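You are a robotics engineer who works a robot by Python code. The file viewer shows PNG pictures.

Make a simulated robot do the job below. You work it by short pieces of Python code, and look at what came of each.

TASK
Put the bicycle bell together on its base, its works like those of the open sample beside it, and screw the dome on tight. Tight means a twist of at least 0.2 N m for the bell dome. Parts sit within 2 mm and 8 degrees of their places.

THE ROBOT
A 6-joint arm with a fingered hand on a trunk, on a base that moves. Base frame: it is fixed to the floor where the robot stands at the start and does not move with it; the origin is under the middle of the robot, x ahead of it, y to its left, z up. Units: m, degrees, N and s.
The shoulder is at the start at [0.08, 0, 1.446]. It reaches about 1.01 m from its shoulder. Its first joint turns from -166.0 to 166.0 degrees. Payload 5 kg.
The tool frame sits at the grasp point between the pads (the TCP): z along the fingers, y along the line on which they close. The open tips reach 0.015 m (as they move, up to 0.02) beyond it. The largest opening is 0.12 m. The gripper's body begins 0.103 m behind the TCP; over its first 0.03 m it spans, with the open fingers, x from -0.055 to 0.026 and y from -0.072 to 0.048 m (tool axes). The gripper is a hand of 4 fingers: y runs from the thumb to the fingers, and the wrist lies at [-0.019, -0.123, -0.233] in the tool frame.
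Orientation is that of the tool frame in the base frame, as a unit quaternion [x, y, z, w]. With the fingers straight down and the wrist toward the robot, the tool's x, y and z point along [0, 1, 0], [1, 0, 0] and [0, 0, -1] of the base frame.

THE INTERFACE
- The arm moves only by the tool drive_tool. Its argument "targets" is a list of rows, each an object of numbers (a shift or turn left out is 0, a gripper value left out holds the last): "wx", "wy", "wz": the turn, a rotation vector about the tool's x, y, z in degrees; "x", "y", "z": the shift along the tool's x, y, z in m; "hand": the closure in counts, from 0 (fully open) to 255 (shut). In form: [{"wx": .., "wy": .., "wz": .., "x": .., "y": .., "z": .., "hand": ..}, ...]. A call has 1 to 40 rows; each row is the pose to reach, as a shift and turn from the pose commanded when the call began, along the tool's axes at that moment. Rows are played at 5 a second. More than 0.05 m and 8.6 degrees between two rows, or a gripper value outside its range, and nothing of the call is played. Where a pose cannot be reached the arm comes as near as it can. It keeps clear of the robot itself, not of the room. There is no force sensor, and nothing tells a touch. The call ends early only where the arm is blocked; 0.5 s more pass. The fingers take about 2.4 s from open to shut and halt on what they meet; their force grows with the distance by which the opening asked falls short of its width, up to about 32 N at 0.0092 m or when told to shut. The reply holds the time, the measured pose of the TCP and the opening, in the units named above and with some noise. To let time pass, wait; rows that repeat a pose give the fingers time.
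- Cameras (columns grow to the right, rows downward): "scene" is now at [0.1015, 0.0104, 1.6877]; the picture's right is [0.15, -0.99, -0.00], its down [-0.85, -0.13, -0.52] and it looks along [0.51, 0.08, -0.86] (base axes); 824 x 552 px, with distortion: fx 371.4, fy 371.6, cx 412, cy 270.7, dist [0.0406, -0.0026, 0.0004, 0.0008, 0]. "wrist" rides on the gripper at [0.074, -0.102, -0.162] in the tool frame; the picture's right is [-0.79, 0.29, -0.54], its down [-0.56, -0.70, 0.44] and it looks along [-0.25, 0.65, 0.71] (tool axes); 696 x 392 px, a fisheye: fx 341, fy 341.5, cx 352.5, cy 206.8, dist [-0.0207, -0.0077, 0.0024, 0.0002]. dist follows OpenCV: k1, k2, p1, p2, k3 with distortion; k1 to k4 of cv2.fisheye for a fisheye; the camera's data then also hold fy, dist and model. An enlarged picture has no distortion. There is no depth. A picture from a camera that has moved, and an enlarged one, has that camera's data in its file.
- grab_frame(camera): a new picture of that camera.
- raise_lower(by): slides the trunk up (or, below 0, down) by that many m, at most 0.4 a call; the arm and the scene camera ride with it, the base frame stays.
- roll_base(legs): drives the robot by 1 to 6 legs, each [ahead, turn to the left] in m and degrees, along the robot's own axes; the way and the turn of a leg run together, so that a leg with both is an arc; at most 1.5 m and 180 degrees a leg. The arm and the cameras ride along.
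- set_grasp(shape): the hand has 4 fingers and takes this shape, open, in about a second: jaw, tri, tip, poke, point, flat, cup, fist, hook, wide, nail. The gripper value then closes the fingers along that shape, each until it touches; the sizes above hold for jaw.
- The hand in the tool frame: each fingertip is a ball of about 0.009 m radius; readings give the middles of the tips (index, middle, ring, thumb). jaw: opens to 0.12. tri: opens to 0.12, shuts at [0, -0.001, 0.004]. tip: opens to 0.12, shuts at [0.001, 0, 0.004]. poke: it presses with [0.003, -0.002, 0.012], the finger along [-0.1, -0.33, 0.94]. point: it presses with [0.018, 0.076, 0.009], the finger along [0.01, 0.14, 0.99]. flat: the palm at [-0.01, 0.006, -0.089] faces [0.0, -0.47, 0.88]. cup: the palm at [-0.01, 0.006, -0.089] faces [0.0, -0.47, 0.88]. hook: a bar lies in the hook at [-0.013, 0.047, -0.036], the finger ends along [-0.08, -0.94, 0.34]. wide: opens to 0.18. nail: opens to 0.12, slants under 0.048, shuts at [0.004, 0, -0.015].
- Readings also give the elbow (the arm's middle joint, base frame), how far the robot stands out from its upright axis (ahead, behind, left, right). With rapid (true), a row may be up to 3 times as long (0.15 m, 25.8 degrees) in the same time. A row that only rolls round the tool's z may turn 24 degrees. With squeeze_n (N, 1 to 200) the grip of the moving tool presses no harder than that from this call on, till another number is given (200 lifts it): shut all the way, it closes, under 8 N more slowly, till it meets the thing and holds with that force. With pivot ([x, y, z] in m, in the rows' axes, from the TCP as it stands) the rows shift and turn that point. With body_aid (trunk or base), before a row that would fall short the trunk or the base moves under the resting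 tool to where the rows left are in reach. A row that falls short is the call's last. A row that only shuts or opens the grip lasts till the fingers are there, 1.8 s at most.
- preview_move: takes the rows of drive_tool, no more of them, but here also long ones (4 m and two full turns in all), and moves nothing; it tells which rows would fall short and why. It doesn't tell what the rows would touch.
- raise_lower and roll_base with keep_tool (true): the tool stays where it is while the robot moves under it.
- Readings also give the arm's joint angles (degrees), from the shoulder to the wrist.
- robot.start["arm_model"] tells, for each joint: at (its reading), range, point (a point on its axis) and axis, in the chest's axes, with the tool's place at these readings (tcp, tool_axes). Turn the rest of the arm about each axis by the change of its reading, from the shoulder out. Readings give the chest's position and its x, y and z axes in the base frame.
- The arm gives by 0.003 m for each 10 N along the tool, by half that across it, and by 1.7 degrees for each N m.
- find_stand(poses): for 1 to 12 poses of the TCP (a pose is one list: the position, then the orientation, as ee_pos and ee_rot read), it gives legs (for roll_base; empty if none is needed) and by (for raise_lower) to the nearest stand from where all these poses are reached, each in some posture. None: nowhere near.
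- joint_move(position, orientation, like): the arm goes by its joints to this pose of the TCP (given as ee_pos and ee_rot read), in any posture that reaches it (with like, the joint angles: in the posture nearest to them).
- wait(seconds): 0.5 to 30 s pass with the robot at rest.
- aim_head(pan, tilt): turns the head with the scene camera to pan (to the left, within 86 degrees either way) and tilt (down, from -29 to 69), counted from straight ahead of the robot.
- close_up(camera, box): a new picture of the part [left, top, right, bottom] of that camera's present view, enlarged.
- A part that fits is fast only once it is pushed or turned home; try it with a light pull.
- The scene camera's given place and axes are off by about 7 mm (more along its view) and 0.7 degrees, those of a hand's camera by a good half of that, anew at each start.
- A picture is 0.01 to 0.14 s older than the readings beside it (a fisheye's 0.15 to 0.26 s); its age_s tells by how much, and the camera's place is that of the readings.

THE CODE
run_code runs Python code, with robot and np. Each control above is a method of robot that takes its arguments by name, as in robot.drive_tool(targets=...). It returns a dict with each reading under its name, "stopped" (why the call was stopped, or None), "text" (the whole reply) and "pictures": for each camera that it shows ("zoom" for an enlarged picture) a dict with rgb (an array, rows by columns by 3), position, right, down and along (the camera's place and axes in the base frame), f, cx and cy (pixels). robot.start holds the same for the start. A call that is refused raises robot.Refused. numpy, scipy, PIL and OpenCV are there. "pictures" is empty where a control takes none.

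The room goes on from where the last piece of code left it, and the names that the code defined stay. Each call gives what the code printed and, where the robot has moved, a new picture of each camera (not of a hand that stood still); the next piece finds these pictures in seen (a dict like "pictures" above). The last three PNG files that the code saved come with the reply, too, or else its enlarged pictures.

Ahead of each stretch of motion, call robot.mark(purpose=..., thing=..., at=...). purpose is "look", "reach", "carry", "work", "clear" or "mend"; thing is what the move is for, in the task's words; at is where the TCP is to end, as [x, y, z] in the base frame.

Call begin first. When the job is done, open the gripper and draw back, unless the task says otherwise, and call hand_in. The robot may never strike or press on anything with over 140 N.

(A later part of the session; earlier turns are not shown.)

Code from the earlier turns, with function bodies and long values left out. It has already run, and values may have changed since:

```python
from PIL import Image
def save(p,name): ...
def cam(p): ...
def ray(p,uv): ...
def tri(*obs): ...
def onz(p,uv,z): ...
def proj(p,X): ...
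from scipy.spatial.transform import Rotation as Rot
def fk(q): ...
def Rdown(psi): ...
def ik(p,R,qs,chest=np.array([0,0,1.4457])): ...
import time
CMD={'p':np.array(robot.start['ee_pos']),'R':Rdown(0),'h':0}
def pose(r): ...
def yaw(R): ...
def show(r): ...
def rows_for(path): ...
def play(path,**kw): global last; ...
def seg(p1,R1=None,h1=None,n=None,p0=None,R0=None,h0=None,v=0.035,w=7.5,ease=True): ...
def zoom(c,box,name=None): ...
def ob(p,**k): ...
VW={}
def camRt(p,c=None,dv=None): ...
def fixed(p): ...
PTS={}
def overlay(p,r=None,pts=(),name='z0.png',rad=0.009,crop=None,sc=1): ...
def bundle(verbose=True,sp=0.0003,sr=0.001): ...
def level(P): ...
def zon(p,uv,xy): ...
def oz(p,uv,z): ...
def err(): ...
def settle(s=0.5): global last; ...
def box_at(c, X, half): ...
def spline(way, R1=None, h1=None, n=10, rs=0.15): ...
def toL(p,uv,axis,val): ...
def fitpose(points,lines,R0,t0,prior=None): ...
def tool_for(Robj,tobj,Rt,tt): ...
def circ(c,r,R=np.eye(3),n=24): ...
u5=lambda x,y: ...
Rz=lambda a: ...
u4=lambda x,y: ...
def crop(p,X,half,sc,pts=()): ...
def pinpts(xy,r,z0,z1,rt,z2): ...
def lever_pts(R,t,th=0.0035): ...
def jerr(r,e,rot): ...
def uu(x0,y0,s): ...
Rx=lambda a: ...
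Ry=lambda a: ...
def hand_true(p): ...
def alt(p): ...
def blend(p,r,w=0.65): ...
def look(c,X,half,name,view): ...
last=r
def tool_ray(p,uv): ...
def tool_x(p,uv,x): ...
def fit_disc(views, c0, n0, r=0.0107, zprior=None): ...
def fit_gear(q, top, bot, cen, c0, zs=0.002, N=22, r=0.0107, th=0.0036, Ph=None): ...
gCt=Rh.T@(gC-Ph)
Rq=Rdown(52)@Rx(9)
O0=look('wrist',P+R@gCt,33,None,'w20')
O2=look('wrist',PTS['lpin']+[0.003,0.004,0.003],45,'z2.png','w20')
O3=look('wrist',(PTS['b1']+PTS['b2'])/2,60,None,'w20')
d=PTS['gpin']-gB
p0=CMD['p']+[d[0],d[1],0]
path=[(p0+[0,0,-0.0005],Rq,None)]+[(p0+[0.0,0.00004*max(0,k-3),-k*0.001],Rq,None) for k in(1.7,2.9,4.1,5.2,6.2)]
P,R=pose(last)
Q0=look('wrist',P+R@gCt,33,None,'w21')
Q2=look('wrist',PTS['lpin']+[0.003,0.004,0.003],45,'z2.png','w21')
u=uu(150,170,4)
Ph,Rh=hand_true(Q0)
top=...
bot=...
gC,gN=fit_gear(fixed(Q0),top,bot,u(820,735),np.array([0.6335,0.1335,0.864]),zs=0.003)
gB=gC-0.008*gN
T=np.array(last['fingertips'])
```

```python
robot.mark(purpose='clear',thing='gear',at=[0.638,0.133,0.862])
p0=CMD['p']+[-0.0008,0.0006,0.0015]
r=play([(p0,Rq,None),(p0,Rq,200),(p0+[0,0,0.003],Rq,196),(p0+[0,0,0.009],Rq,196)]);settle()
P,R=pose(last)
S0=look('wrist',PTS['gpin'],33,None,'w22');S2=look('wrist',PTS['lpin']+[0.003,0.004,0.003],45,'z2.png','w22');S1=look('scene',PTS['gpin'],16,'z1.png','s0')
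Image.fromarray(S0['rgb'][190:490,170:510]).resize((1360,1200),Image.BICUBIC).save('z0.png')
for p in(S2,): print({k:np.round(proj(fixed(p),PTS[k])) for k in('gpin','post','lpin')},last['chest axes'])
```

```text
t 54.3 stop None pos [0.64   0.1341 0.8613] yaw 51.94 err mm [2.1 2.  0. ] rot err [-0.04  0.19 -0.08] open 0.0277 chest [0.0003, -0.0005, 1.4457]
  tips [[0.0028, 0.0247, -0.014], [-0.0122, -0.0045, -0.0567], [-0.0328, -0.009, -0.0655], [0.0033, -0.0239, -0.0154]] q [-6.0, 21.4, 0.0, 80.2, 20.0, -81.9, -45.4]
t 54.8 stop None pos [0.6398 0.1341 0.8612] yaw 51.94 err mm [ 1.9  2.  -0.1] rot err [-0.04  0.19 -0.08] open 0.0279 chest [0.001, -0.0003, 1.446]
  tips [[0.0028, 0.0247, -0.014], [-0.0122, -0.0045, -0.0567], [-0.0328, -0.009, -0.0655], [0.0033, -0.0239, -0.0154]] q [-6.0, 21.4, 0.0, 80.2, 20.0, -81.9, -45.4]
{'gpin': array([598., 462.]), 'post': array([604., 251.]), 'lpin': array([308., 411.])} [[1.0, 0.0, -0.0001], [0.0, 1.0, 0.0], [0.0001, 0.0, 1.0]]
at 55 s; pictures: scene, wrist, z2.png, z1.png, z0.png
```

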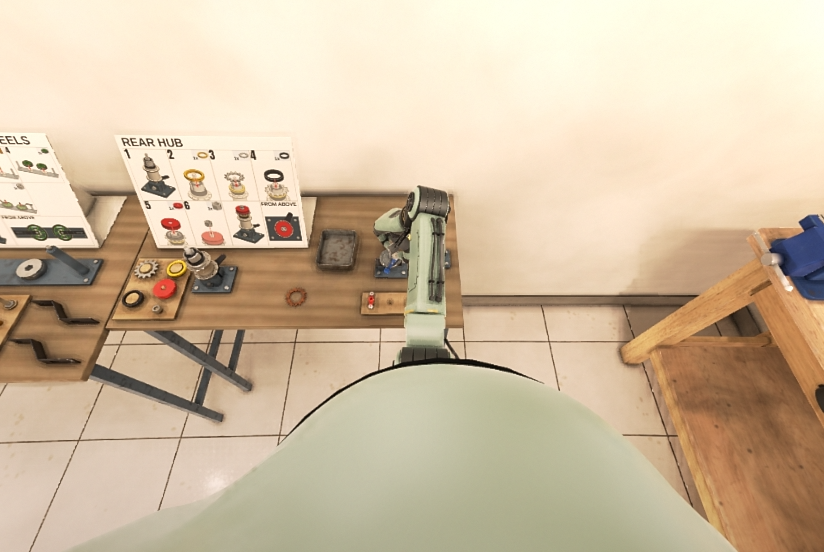

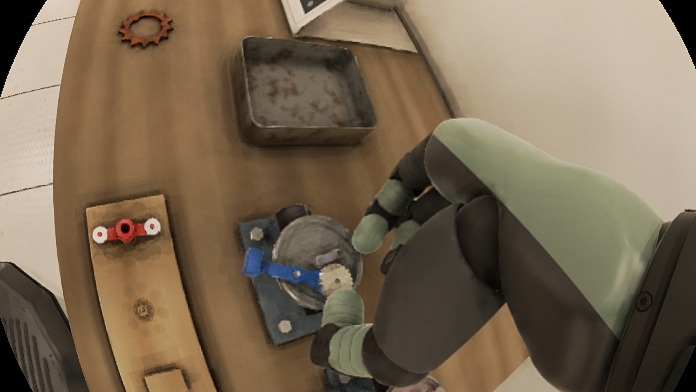

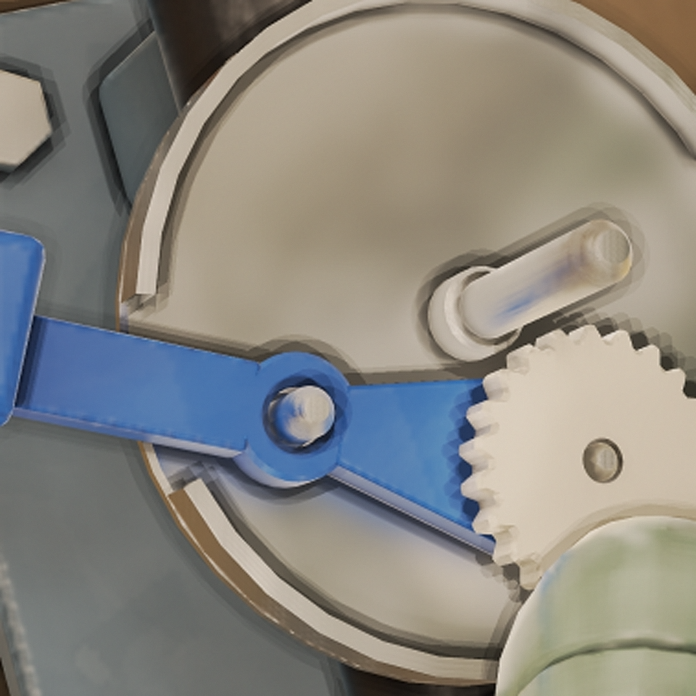

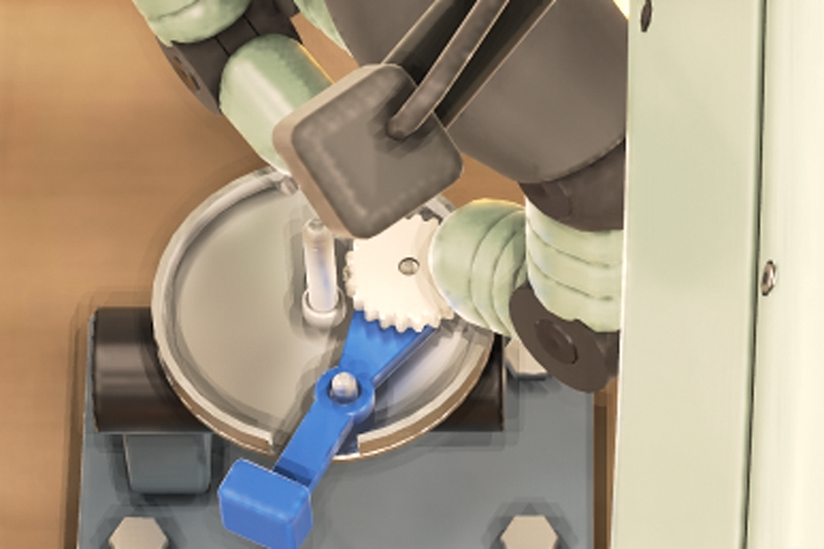

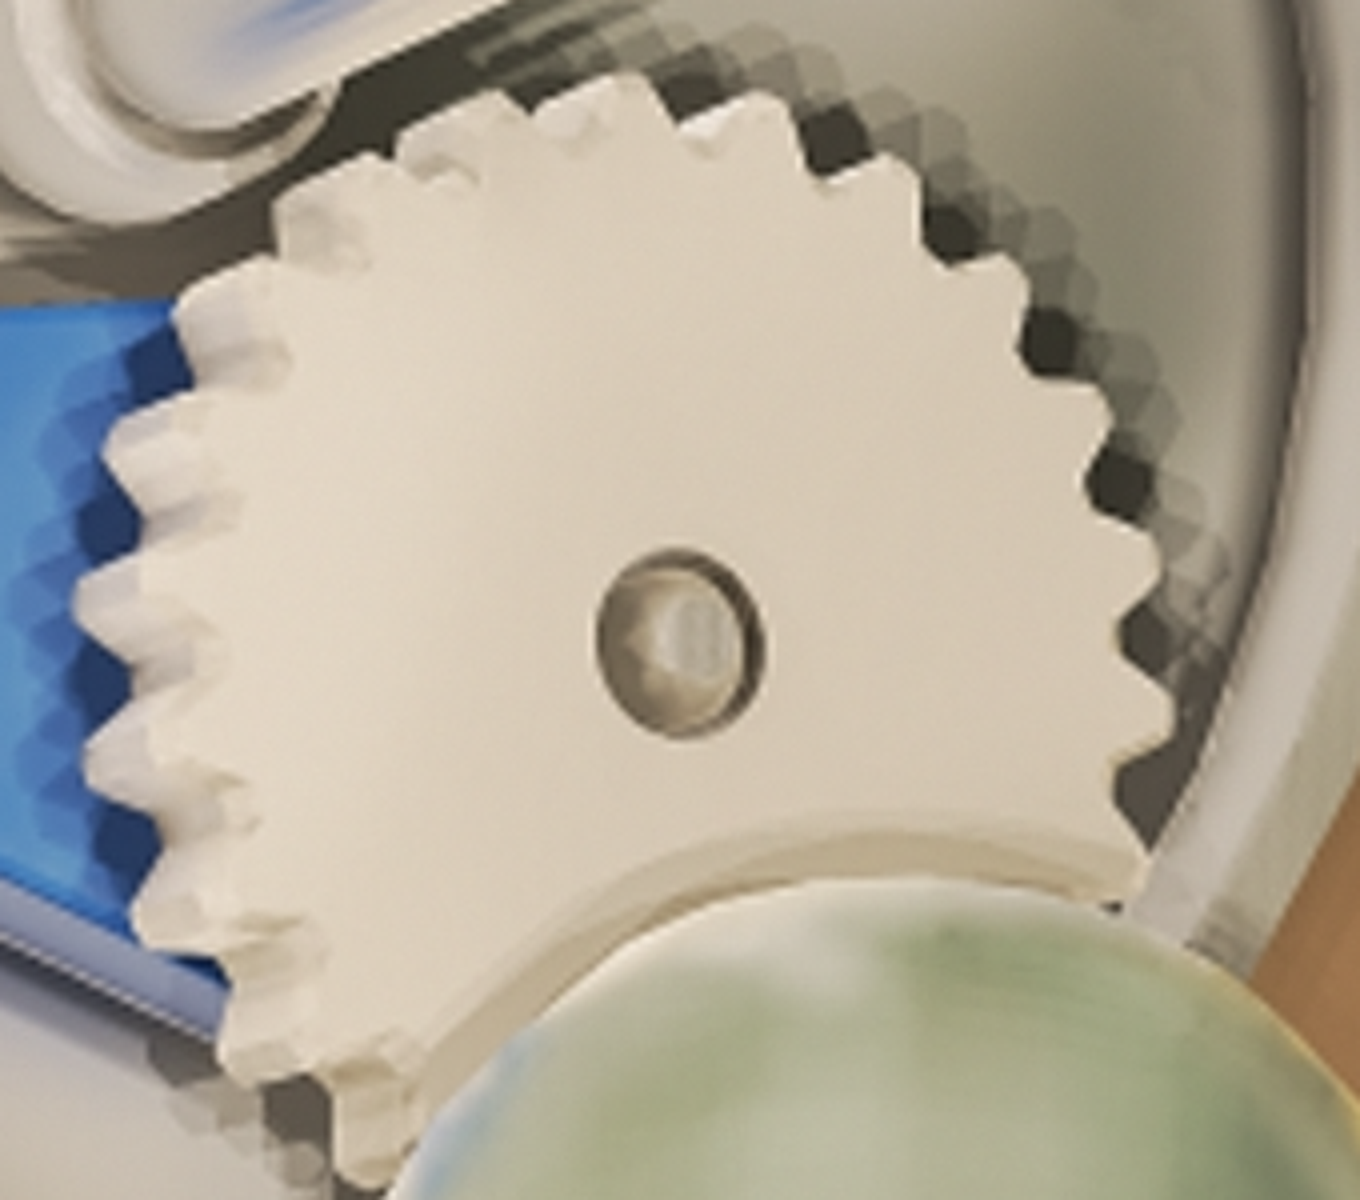

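```python
ob(S2,post=(608,244),lpin=(311,405));u=uu(170,190,4);ob(S0,gpin=u(700,635))
robot.mark(purpose='reach',thing='striker',at=[0.515,0.182,0.8135])
hb=PTS['hub'];d=PTS['wfar']-PTS['wnear'];hs=np.degrees(np.arctan2(d[1],d[0]));print(hs)
Rk=Rdown(hs+90)@Rx(-2);mk=np.array([0.0036,-0.0012,-0.015])
pk=np.array([hb[0],hb[1],hb[2]-0.0038])-Rk@mk;print(pk)
e=np.array([0.0004,0.0012,0]);p0=CMD['p'].copy()
CMD['h']=196
path=spline([p0+[0,0,0.045],p0+[-0.02,0.005,0.05],pk-e+[0.005,0,0.085],pk-e+[0,0,0.02]],Rk,202,n=15,rs=0.1)
print(np.array([p[0] for p in path]))
pv=robot.preview_move(targets=rows_for(path));print(pv['text'][:400])
for psi in(129,):
    print(ik(np.array([0.631,0.15,0.856]),Rdown(psi),[-4,39,0,48,34,-103,-112]))
```

```text
6.660768907608013
[0.5148 0.1819 0.8124]
[[0.6377 0.1321 0.8672]
 [0.6369 0.1323 0.8746]
 [0.6349 0.133  0.8823]
 [0.6307 0.1345 0.8894]
 [0.6238 0.137  0.8949]
 [0.6137 0.1409 0.8983]
 [0.6006 0.1461 0.8992]
 [0.585  0.1524 0.8971]
 [0.5683 0.1593 0.8922]
 [0.552  0.166  0.8846]
 [0.5377 0.1719 0.8748]
 [0.5267 0.1763 0.8635]
 [0.5195 0.1791 0.8518]
 [0.5157 0.1805 0.8409]
 [0.5144 0.1807 0.8324]]
every row is in reach
fingertips at the last pose, as now bent (base frame): [[0.509, 0.205, 0.847], [0.527, 0.176, 0.888], [0.549, 0.175, 0.898], [0.514, 0.157, 0.847]]
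(array([  -5.8994,   46.2042,    0.    ,   32.7688,   30.7758,  -99.7736, -123.445 ]), np.float64(7.455075825240526e-07))
at 55 s; pictures: scene, wrist
```

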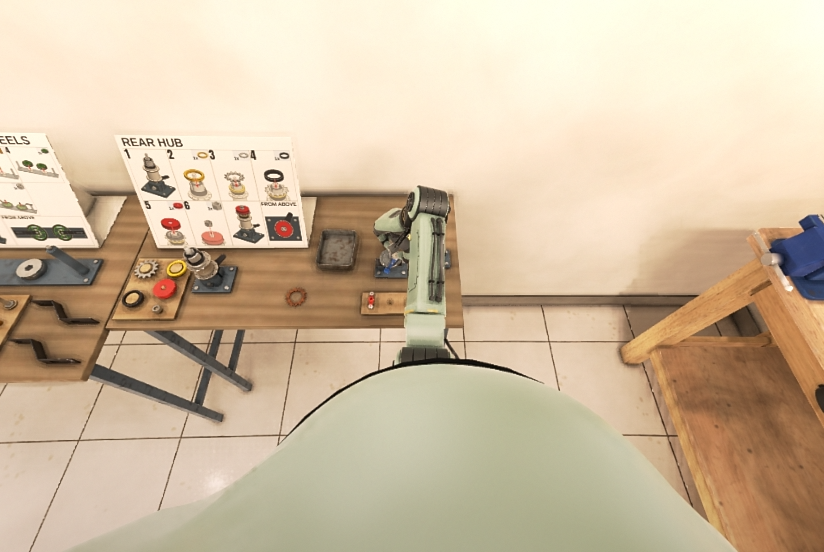

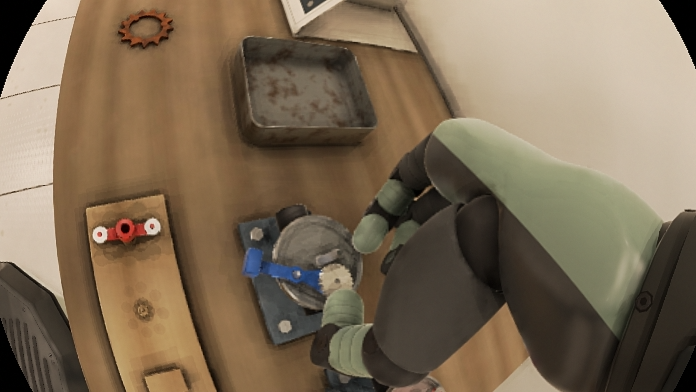

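```python
r=play(path);settle()
T0=look('wrist',hb,45,'z0.png','w23');T1=look('scene',hb,16,'z1.png','s0')
for p in(T0,T1): print({k:np.round(proj(fixed(p),PTS[k])) for k in('hub','wnear','wfar')})
```

```text
t 58.2 stop None pos [0.5129 0.1813 0.8327] yaw 96.76 err mm [-1.5  0.6  0.3] rot err [0.29 0.13 0.11] open 0.0255 chest [0.0013, -0.0002, 1.446]
  tips [[0.0042, 0.0221, -0.0142], [-0.0122, -0.0045, -0.0567], [-0.0328, -0.009, -0.0655], [0.0033, -0.023, -0.0152]] q [-6.5, 13.1, 0.0, 83.7, 39.5, -95.4, -85.8]
t 58.7 stop None pos [0.5131 0.1813 0.8331] yaw 96.65 err mm [-1.3  0.6  0.7] rot err [ 0.17  0.12 -0.01] open 0.0255 chest [0.0011, -0.0002, 1.446]
  tips [[0.0042, 0.0221, -0.0142], [-0.0122, -0.0045, -0.0567], [-0.0328, -0.009, -0.0655], [0.0033, -0.023, -0.0152]] q [-6.5, 13.1, 0.0, 83.7, 39.5, -95.4, -85.7]
{'hub': array([355., 335.]), 'wnear': array([151., 237.]), 'wfar': array([503., 461.])}
{'hub': array([409., 274.]), 'wnear': array([402., 384.]), 'wfar': array([421., 185.])}
at 59 s; pictures: scene, wrist, z0.png, z1.png
```

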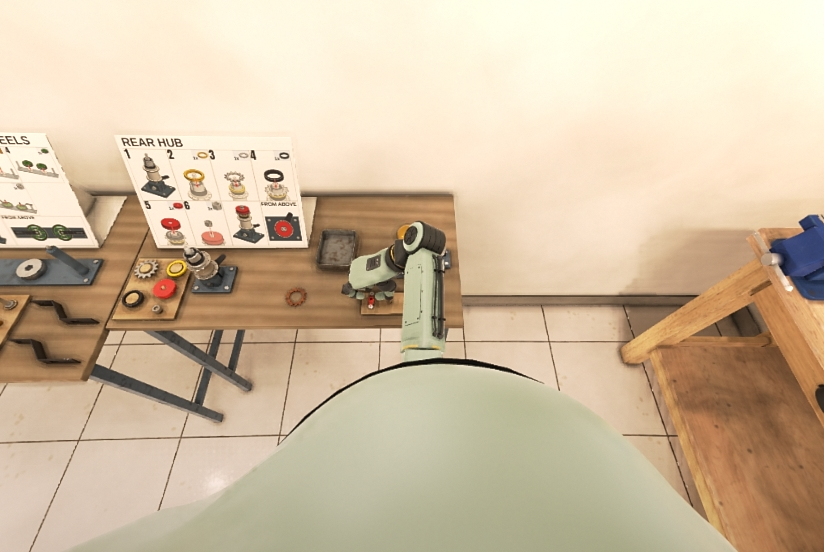

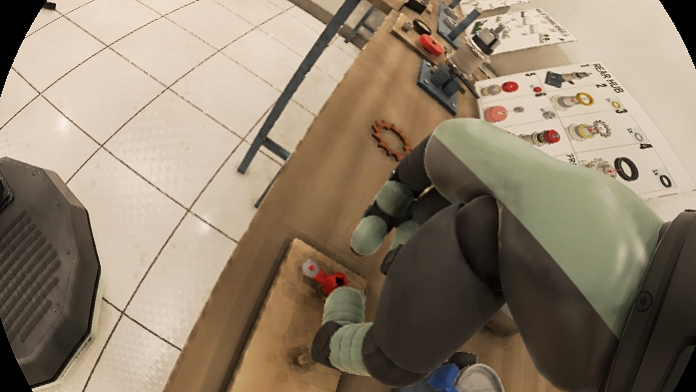

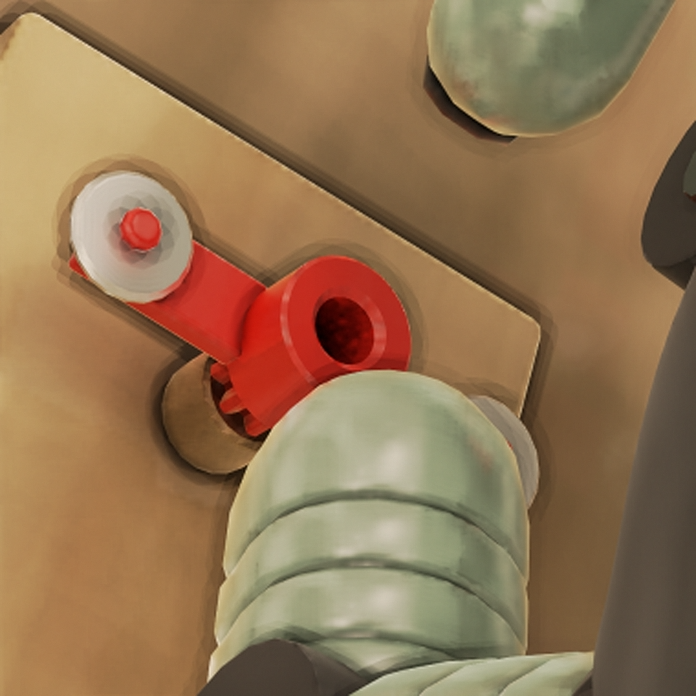

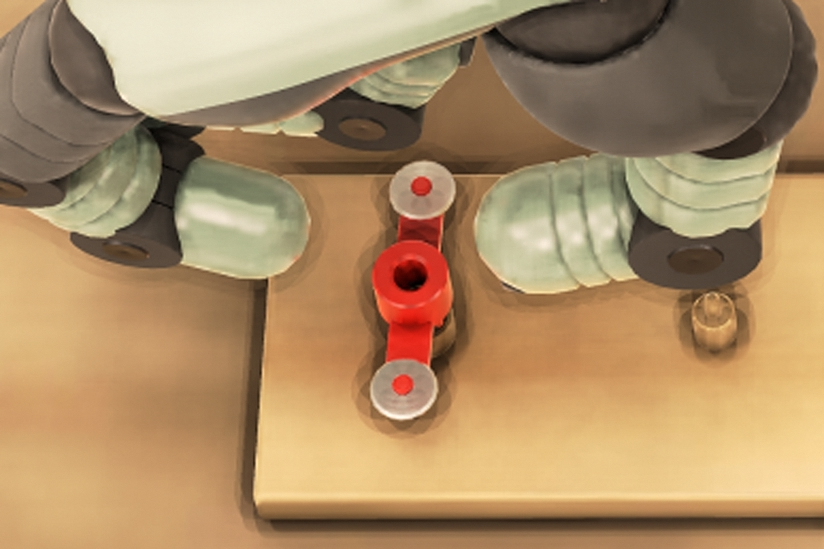

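```python
ob(T0,hub=(348,329),wnear=(143,228));ob(T1,hub=(410,273),wnear=(402,384),wfar=(421,185));bundle(False)
Ph,Rh=hand_true(T0);hb=PTS['hub'];print('hand-reading',Ph-pose(last)[0])
T=np.array(last['fingertips']);print('tips px',[proj(fixed(T1),Ph+Rh@t) for t in T[[0,3]]])
d=np.array([hb[0],hb[1],hb[2]-0.0038])-(Ph+Rh@mk);print(d)
r=play(seg(CMD['p']+d+[-0.0005,0,0],None,None,n=4));settle()
T2=look('wrist',hb,45,'z0.png','w24');T3=look('scene',hb,16,'z1.png','s0')
for p in(T2,T3): print({k:np.round(proj(fixed(p),PTS[k])) for k in('hub','wnear','wfar')})
```

```text
cost 51.01184090213806 wrist [ 3.9907 -0.4405  1.7315] [ 0.4546 -0.1704 -0.2048] sd [0.469  0.4935 0.6878] 
scene [ -3.9434 -10.9115  -0.4071] [-0.7368  0.163   0.0449]
worst [('known', 's0', array([ 0.71, -0.36])), ('known', 'w3', array([0.48, 0.02])), ('post', 'w0', array([ 0.45, -0.3 ])), ('lpin', 's0', array([-0.17,  0.44])), ('spad', 's0', array([-0.01, -0.44])), ('post', 'w3', array([-0.04, -0.38]))]
[('known', 'w3', array([0.48, 0.02])), ('known', 's0', array([ 0.71, -0.36])), ('known', 's0', array([-0.11,  0.2 ]))]
hand-reading [ 0.0009  0.0003 -0.0003]
tips px [array([255.3186, 231.5426]), array([536.9547, 236.326 ])]
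[ 0.0007  0.0003 -0.0204]
t 60.0 stop None pos [0.5148 0.1833 0.8127] yaw 96.65 err mm [0.2 2.2 0.7] rot err [ 0.17  0.12 -0.01] open 0.0255 chest [0.0009, -0.0003, 1.446]
  tips [[0.0042, 0.0221, -0.0142], [-0.0122, -0.0045, -0.0567], [-0.0328, -0.009, -0.0655], [0.0033, -0.023, -0.0152]] q [-6.5, 13.2, 0.0, 80.3, 39.3, -92.8, -87.8]
t 60.5 stop None pos [0.5148 0.1834 0.8125] yaw 96.65 err mm [0.2 2.3 0.5] rot err [ 0.18  0.01 -0.01] open 0.0255 chest [0.0009, -0.0003, 1.446]
  tips [[0.0042, 0.0221, -0.0142], [-0.0122, -0.0045, -0.0567], [-0.0328, -0.009, -0.0655], [0.0033, -0.023, -0.0152]] q [-6.5, 13.2, 0.0, 80.3, 39.3, -92.8, -87.8]
{'hub': array([341., 332.]), 'wnear': array([118., 223.]), 'wfar': array([498., 473.])}
{'hub': array([409., 274.]), 'wnear': array([402., 384.]), 'wfar': array([421., 185.])}
at 60 s; pictures: scene, wrist, z0.png, z1.png
```

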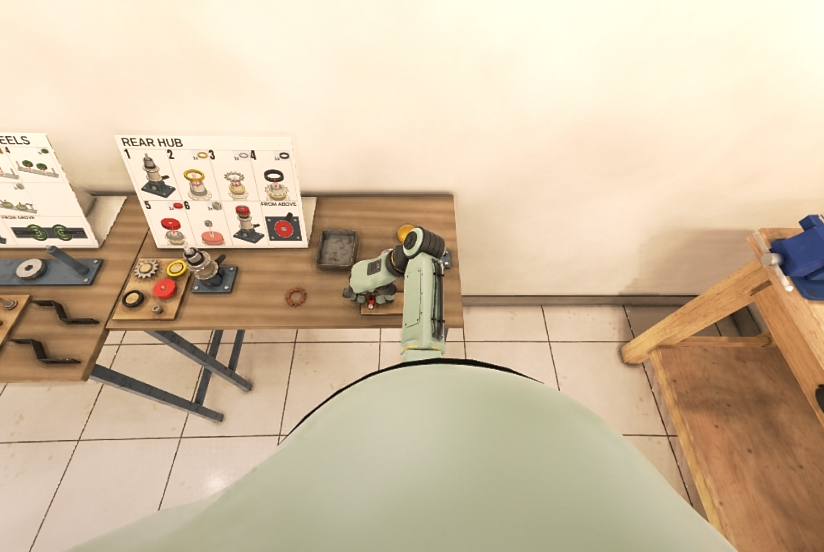

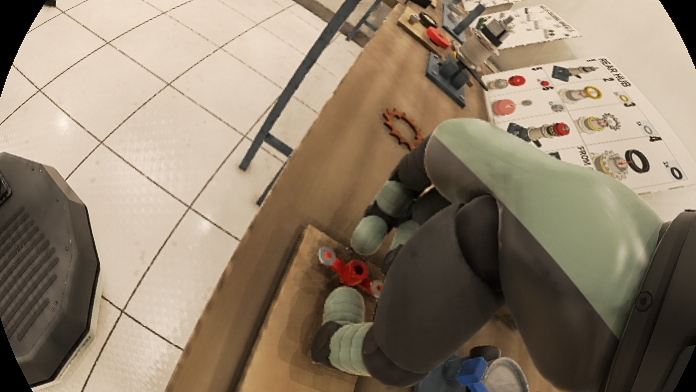

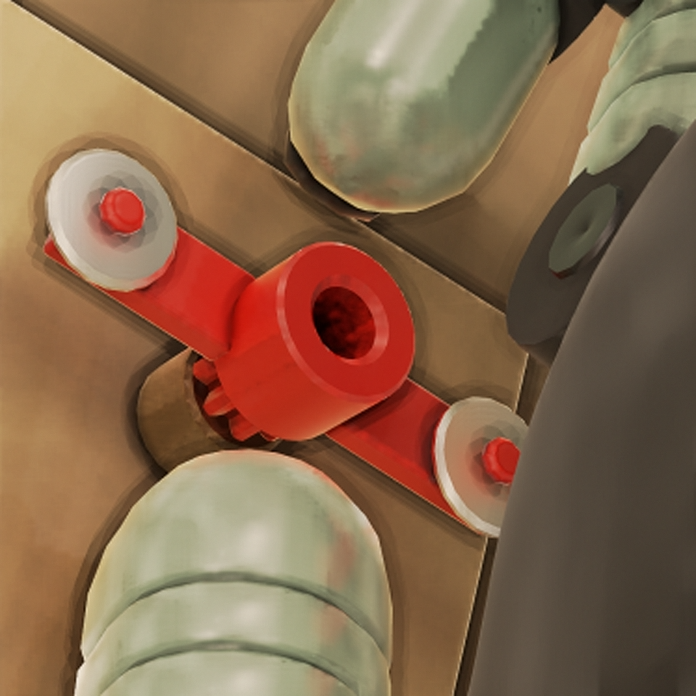

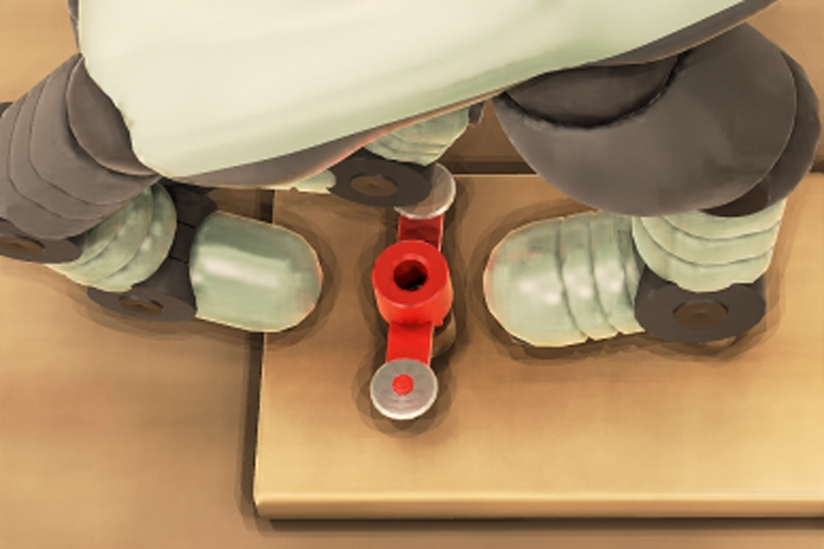

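```python
r=play([(CMD['p'],CMD['R'],255)],squeeze_n=8)
time.sleep(0.3)
T4=look('wrist',hb,45,'z0.png','w25');T5=look('scene',hb,16,'z1.png','s0')
```

```text
t 62.2 stop None pos [0.5148 0.1834 0.8124] yaw 96.65 err mm [0.2 2.3 0.4] rot err [ 0.17  0.12 -0.01] open 0.0061 chest [0.0009, -0.0002, 1.446]
  tips [[0.0047, 0.0103, -0.0147], [-0.0108, -0.0041, -0.0639], [-0.0327, -0.0072, -0.0724], [0.0028, -0.0164, -0.0173]] q [-6.5, 13.2, 0.0, 80.3, 39.3, -92.8, -87.8]
at 62 s; pictures: scene, wrist, z0.png, z1.png
```

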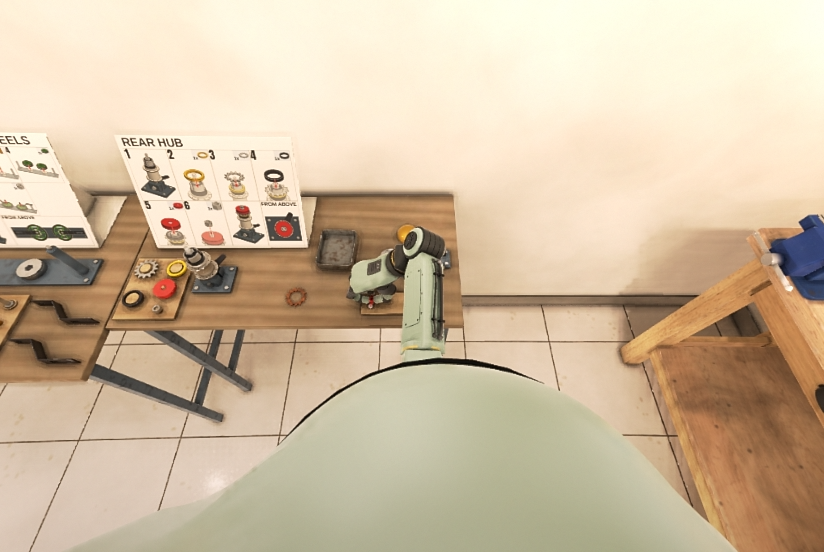

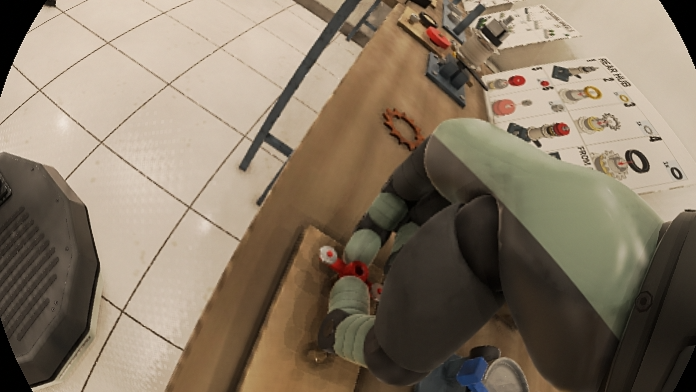

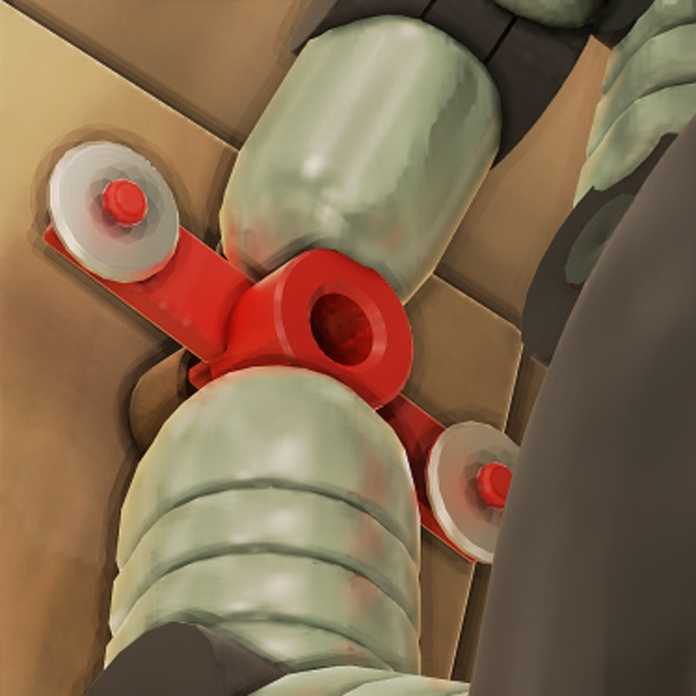

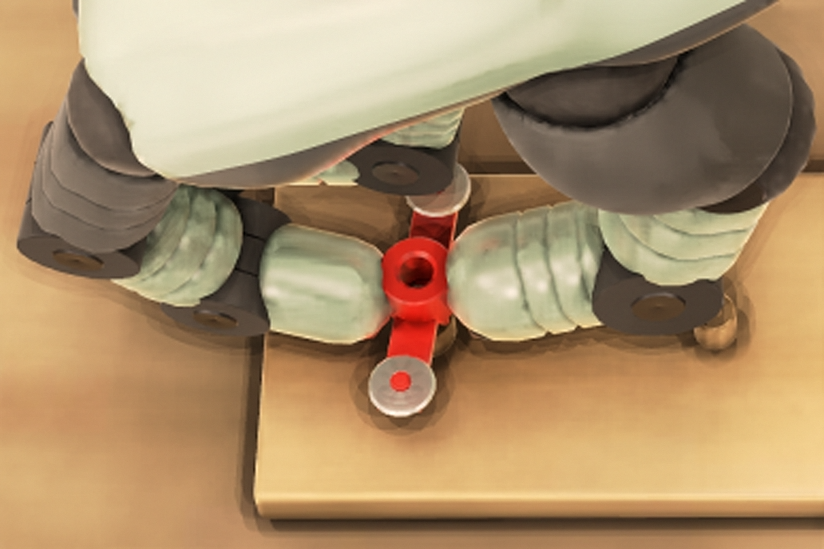

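```python
robot.mark(purpose='carry',thing='striker',at=[0.629,0.152,0.856])
p0=CMD['p'].copy();R0=CMD['R']
ht=np.array([0.0036,-0.0026,-0.0195]);Rm=Rdown(132)@Rx(-2)
ph=np.array([*PTS['post'][:2],0.898])-Rm@ht-np.array([0.0004,0.0012,0])
path=[(p0+[0,0,d],R0,None) for d in(0.004,0.012)]
sv=CMD['p'].copy();CMD['p']=p0+[0,0,0.012]
path+=spline([p0+[0,0,0.07],[0.55,0.172,0.905],ph+[-0.005,0.002,0.022],ph],Rm,None,n=12,rs=0.05);CMD['p']=sv
print(np.array([p[0] for p in path]))
pv=robot.preview_move(targets=rows_for(path));print(pv['text'][:300])
if 'every row is in reach' in pv['text']:
    r=play(path);settle();P,R=pose(last)
    U0=look('wrist',P+R@ht+[0,0,-0.008],45,'z0.png','w26');U1=look('scene',P+R@ht+[0,0,-0.012],16,'z1.png','s0')
    for p in(U0,U1): print({k:np.round(proj(fixed(p),PTS[k])) for k in('post','gpin','lpin')})
```

```text
[[0.5146 0.1811 0.816 ]
 [0.5146 0.1811 0.824 ]
 [0.515  0.181  0.834 ]
 [0.5172 0.1804 0.8472]
 [0.5225 0.1791 0.8613]
 [0.5318 0.1767 0.8742]
 [0.5453 0.1733 0.8846]
 [0.562  0.169  0.8914]
 [0.5803 0.1644 0.8946]
 [0.5976 0.1599 0.8943]
 [0.6117 0.1563 0.8914]
 [0.6212 0.1537 0.887 ]
 [0.6262 0.1523 0.8824]
 [0.6279 0.1517 0.8786]]
every row is in reach
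fingertips at the last pose, as now bent (base frame): [[0.618, 0.157, 0.894], [0.641, 0.156, 0.942], [0.66, 0.167, 0.951], [0.637, 0.139, 0.895]]
t 65.6 stop None pos [0.6273 0.1528 0.8786] yaw 131.73 err mm [-0.6  1.1 -0. ] rot err [ 0.19  0.05 -0.27] open 0.0058 chest [0.0007, -0.0004, 1.446]
  tips [[0.0047, 0.0103, -0.0147], [-0.0113, -0.0031, -0.0686], [-0.0325, -0.0056, -0.0784], [0.0028, -0.0164, -0.0173]] q [-5.9, 46.7, 0.0, 34.8, 32.0, -104.6, -124.1]
t 66.1 stop None pos [0.6276 0.1531 0.8781] yaw 131.62 err mm [-0.3  1.4 -0.5] rot err [ 0.15  0.16 -0.38] open 0.0058 chest [0.0009, -0.0003, 1.446]
  tips [[0.0047, 0.0103, -0.0147], [-0.0113, -0.0031, -0.0686], [-0.0325, -0.0056, -0.0784], [0.0028, -0.0164, -0.0173]] q [-5.9, 46.8, 0.0, 34.7, 31.9, -104.5, -124.1]
{'post': array([260., 396.]), 'gpin': array([ 40., 588.]), 'lpin': array([  2., 291.])}
{'post': array([411., 291.]), 'gpin': array([503., 329.]), 'lpin': array([437., 443.])}
at 66 s; pictures: scene, wrist, z0.png, z1.png
```

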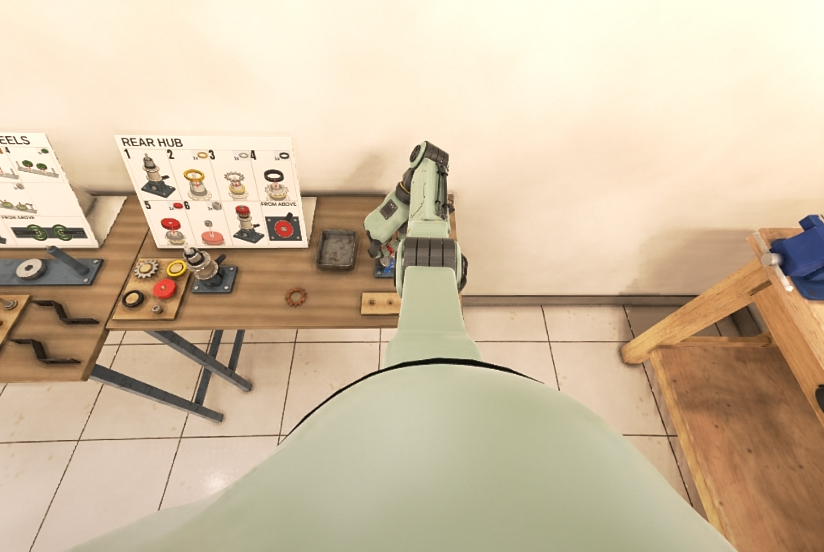

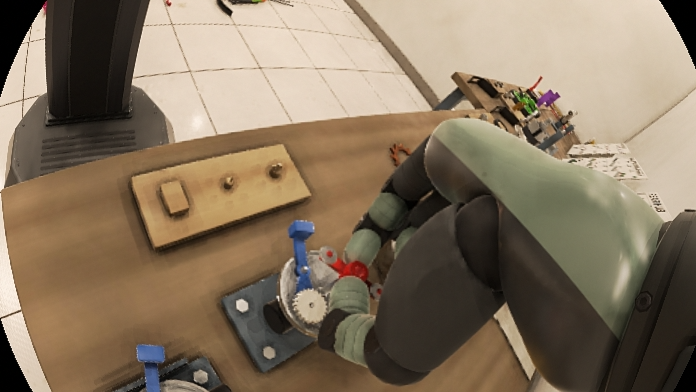

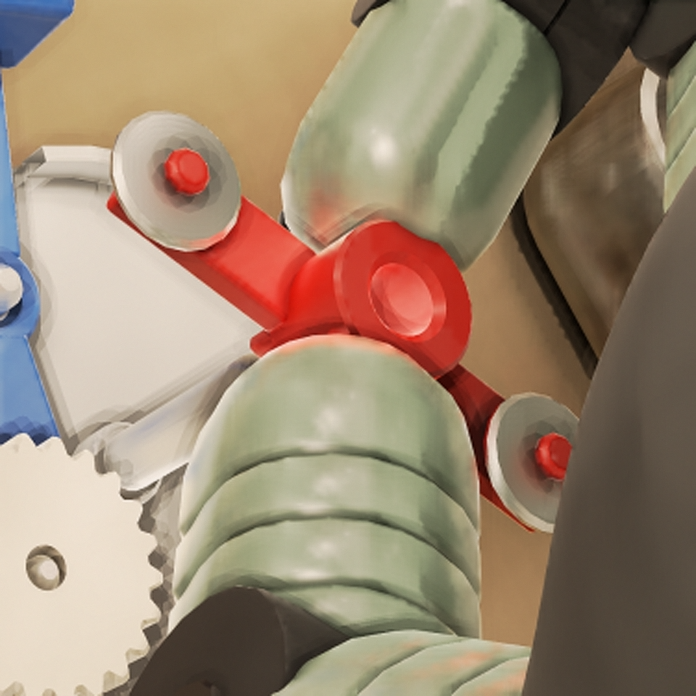

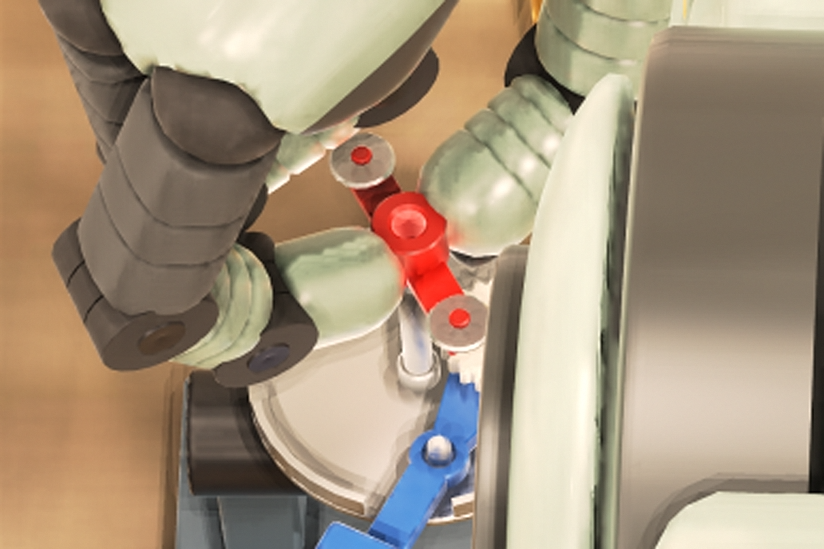

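```python
ob(T2,hub=(346,322),wnear=(124,209),wfar=(505,460))
U2=look('wrist',(PTS['b2']+PTS['lpin'])/2,65,'z2.png','w26');print({k:np.round(proj(fixed(U2),PTS[k])) for k in('b2','b3','gpin','lpin')})
ob(U0,gpin=(47,571));bundle(False)
a0=np.radians(hs);RS0=Rz(hs);tS0=PTS['hub'].copy()
Mn=RS0.T@(PTS['wnear']-tS0);Mf=RS0.T@(PTS['wfar']-tS0);print(Mn,Mf)
print('T2 tooth',RS0.T@(oz(T2,(196,368),tS0[2]-0.0125)-tS0))
Image.fromarray(U0['rgb'][90:400,90:490]).resize((1200,930),Image.BICUBIC).save('z0.png')
Image.fromarray(U1['rgb'][120:400,310:510]).resize((800,1120),Image.BICUBIC).save('z1.png')
```

```text
{'b2': array([224., 406.]), 'b3': array([348., 651.]), 'gpin': array([572., 393.]), 'lpin': array([548., 208.])}
cost 55.217979095590366 wrist [ 3.813  -0.271   1.3517] [ 0.5233 -0.1626 -0.2295] sd [0.4614 0.479  0.6645] 
scene [ -3.8789 -10.3604  -0.5069] [-0.7088  0.153   0.0143]
worst [('known', 's0', array([ 0.76, -0.48])), ('known', 'w3', array([0.54, 0.25])), ('post', 'w0', array([ 0.47, -0.28])), ('lpin', 's0', array([-0.13,  0.45])), ('spad', 's0', array([-0.01, -0.44])), ('post', 'w3', array([-0.05, -0.42]))]
[('known', 'w3', array([0.54, 0.25])), ('known', 's0', array([ 0.76, -0.48])), ('known', 's0', array([-0.06,  0.11]))]
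[-0.0179 -0.     -0.0037] [ 0.0181  0.     -0.0038]
T2 tooth [-0.0048 -0.0022 -0.0125]
at 66 s; pictures: z2.png, z0.png, z1.png
```

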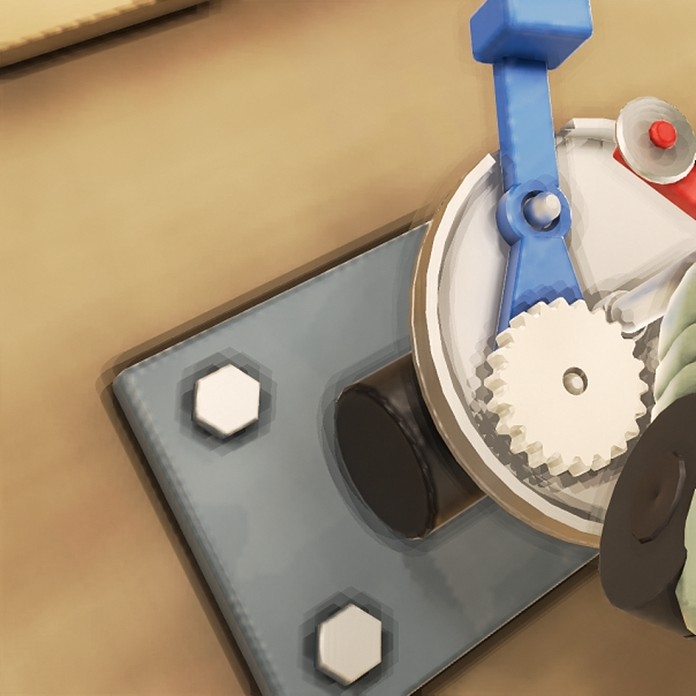

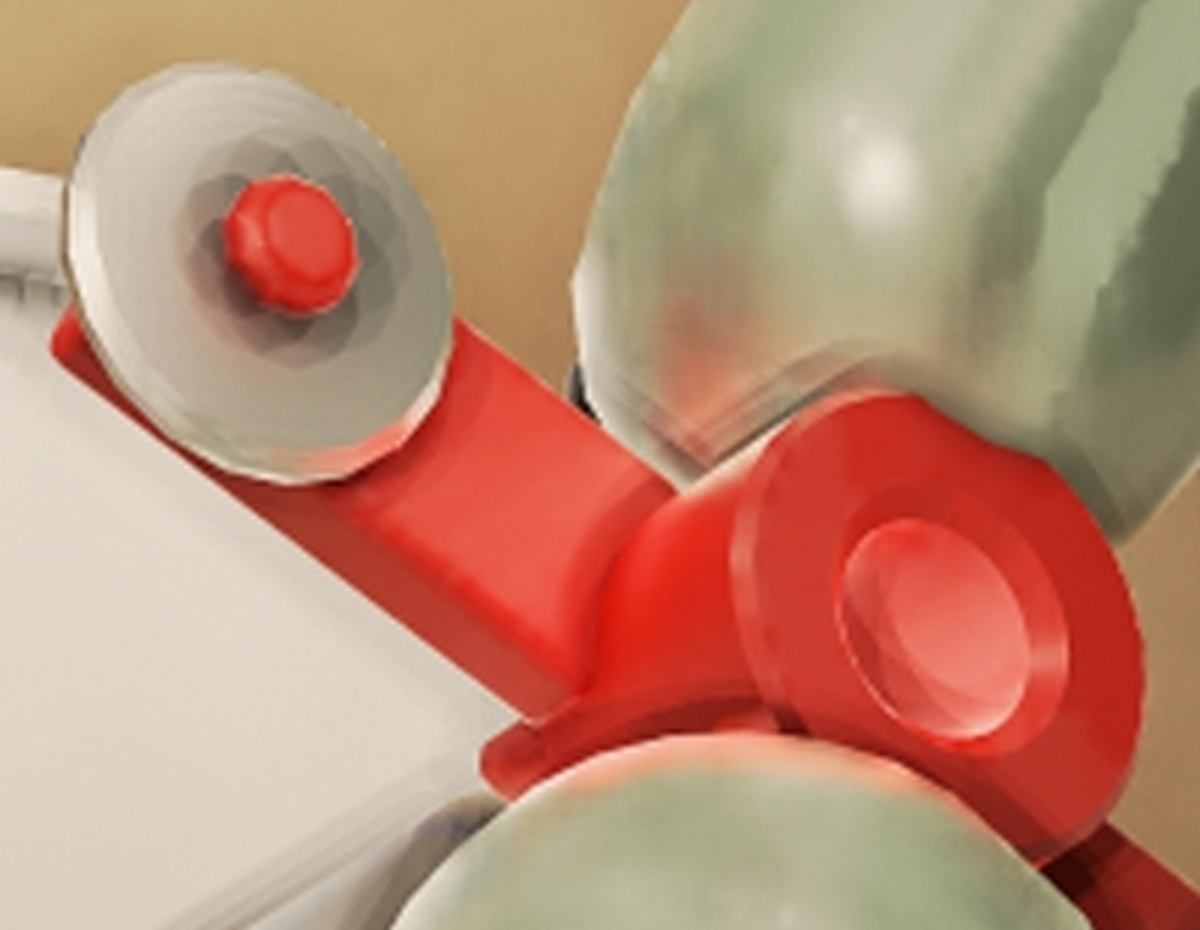

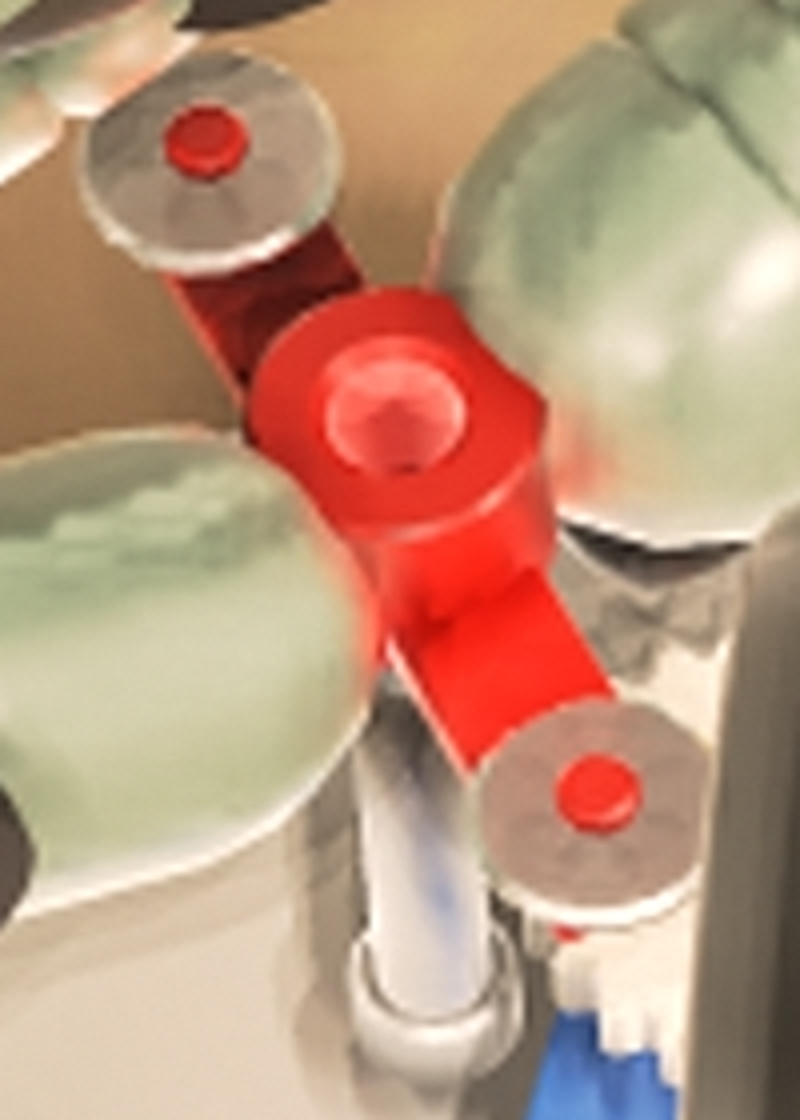

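```python
ob(U2,b2=(229,400),b3=(351,642),lpin=(551,205));ob(U1,lpin=(438,441));bundle(False);print(VW['w26'])
Mn=RS0.T@(PTS['wnear']-PTS['hub']);Mf=RS0.T@(PTS['wfar']-PTS['hub'])
uw=uu(90,90,3);us=uu(310,120,4);qw=fixed(U0);qs=fixed(U1)
Mt=RS0.T@(oz(T2,(196,368),PTS['hub'][2]-0.0125)-PTS['hub'])
RS,tS=fitpose([(qw,np.zeros(3),uw(952,620),1.5),(qw,Mn,uw(300,238),1.5),(qw,Mf,(558,455),2),(qw,Mt,uw(490,765),4),(qs,np.zeros(3),us(393,405),0.8),(qs,Mn,us(598,790),0.8),(qs,Mf,us(206,138),0.8)],[],Rz(38),np.array([0.628,0.148,0.898]))
n=RS[:,2];print('hub',tS,'euler',Rot.from_matrix(RS).as_euler('ZYX',degrees=True),'tilt %.1f toward %.0f'%(np.degrees(np.arccos(n[2])),np.degrees(np.arctan2(n[1],n[0]))))
sB=tS-0.0125*n;print('bore mouth - post top',(sB-PTS['post'])*1000,PTS['post'])
Ph,Rh=hand_true(U0);print('hand-reading',Ph-pose(last)[0],'hub in tool',Rh.T@(tS-Ph))
print('post foot px',proj(qs,[*PTS['post'][:2],0.8562]),us(432,975))
```

```text
cost 58.18329764394623 wrist [ 3.8937 -0.3708  1.3642] [ 0.5046 -0.1772 -0.2273] sd [0.4571 0.4678 0.6635] 
scene [ -4.5147 -10.0324  -0.2776] [-0.6909  0.1876  0.0153]
worst [('known', 's0', array([ 0.84, -0.5 ])), ('known', 'w3', array([0.5 , 0.29])), ('post', 'w0', array([ 0.48, -0.31])), ('gpin', 'w0', array([-0.18, -0.47])), ('spad', 's0', array([-0.01, -0.46])), ('lpin', 's0', array([-0.11,  0.39]))]
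[('known', 'w3', array([0.5 , 0.29])), ('known', 's0', array([ 0.84, -0.5 ])), ('known', 's0', array([-0.01,  0.11]))]
[ 0.0002 -0.0003 -0.     -0.0005 -0.0004 -0.0002]
res [ 0.4 -0.2  1.   0.4  1.   0.6  0.4 -0.8  0.7  2.3  0.5 -0.3  0.3  0.2] sd [0.07 0.09 0.11] [1.2 0.9 0.2]
hub [0.6274 0.1476 0.8982] euler [36.3721 -0.0793 -1.963 ] tilt 2.0 toward 129
bore mouth - post top [ 0.1825 -0.8276  7.8797] [0.6274 0.1481 0.8778]
hand-reading [ 0.0002 -0.0005 -0.0004] hub in tool [ 0.0036 -0.0026 -0.0206]
post foot px [417.8073 360.5855] (417.625, 363.375)
at 66 s; pictures: none, as the robot has not moved
```

```python
Q=Rz(2.5)@Rot.from_rotvec(np.cross(n,[0,0,1])*0.7).as_matrix()
pv=sB
pn=CMD['p']+(Q@(Ph-pv)-(Ph-pv))+[-0.0002,0.0008,-0.0062]
r=play(seg(pn,Q@CMD['R'],None,n=3));settle();P,R=pose(last)
V0=look('wrist',P+R@ht+[0,0,-0.008],45,'z0.png','w27');V1=look('scene',P+R@ht+[0,0,-0.012],16,None,'s0');V2=look('wrist',(PTS['b2']+PTS['lpin'])/2,65,'z2.png','w27')
Image.fromarray(V1['rgb'][120:400,310:510]).resize((800,1120),Image.BICUBIC).save('z1.png')
for p in(V0,V2): print({k:np.round(proj(fixed(p),PTS[k])) for k in('b2','b3','gpin','lpin')})
```

```text
t 66.9 stop None pos [0.6279 0.1542 0.8724] yaw 134.46 err mm [ 0.5  1.5 -0.1] rot err [ 0.07 -0.03 -0.05] open 0.0058 chest [0.0011, -0.0004, 1.446]
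  tips [[0.0047, 0.0103, -0.0147], [-0.0113, -0.0031, -0.0686], [-0.0325, -0.0056, -0.0784], [0.0028, -0.0164, -0.0173]] q [-6.0, 50.8, 0.0, 25.1, 31.3, -101.7, -129.2]
t 67.4 stop None pos [0.6277 0.1542 0.8723] yaw 134.46 err mm [ 0.3  1.5 -0.2] rot err [ 0.07 -0.03 -0.05] open 0.0058 chest [0.001, -0.0003, 1.446]
  tips [[0.0047, 0.0103, -0.0147], [-0.0113, -0.0031, -0.0686], [-0.0325, -0.0056, -0.0784], [0.0028, -0.0164, -0.0173]] q [-6.0, 50.7, 0.0, 25.3, 31.3, -101.8, -129.1]
{'b2': array([-494.,  568.]), 'b3': array([-309.,  977.]), 'gpin': array([ 77., 545.]), 'lpin': array([ 47., 253.])}
{'b2': array([221., 408.]), 'b3': array([337., 665.]), 'gpin': array([580., 393.]), 'lpin': array([561., 210.])}
at 67 s; pictures: scene, wrist, z0.png, z2.png, z1.png
```

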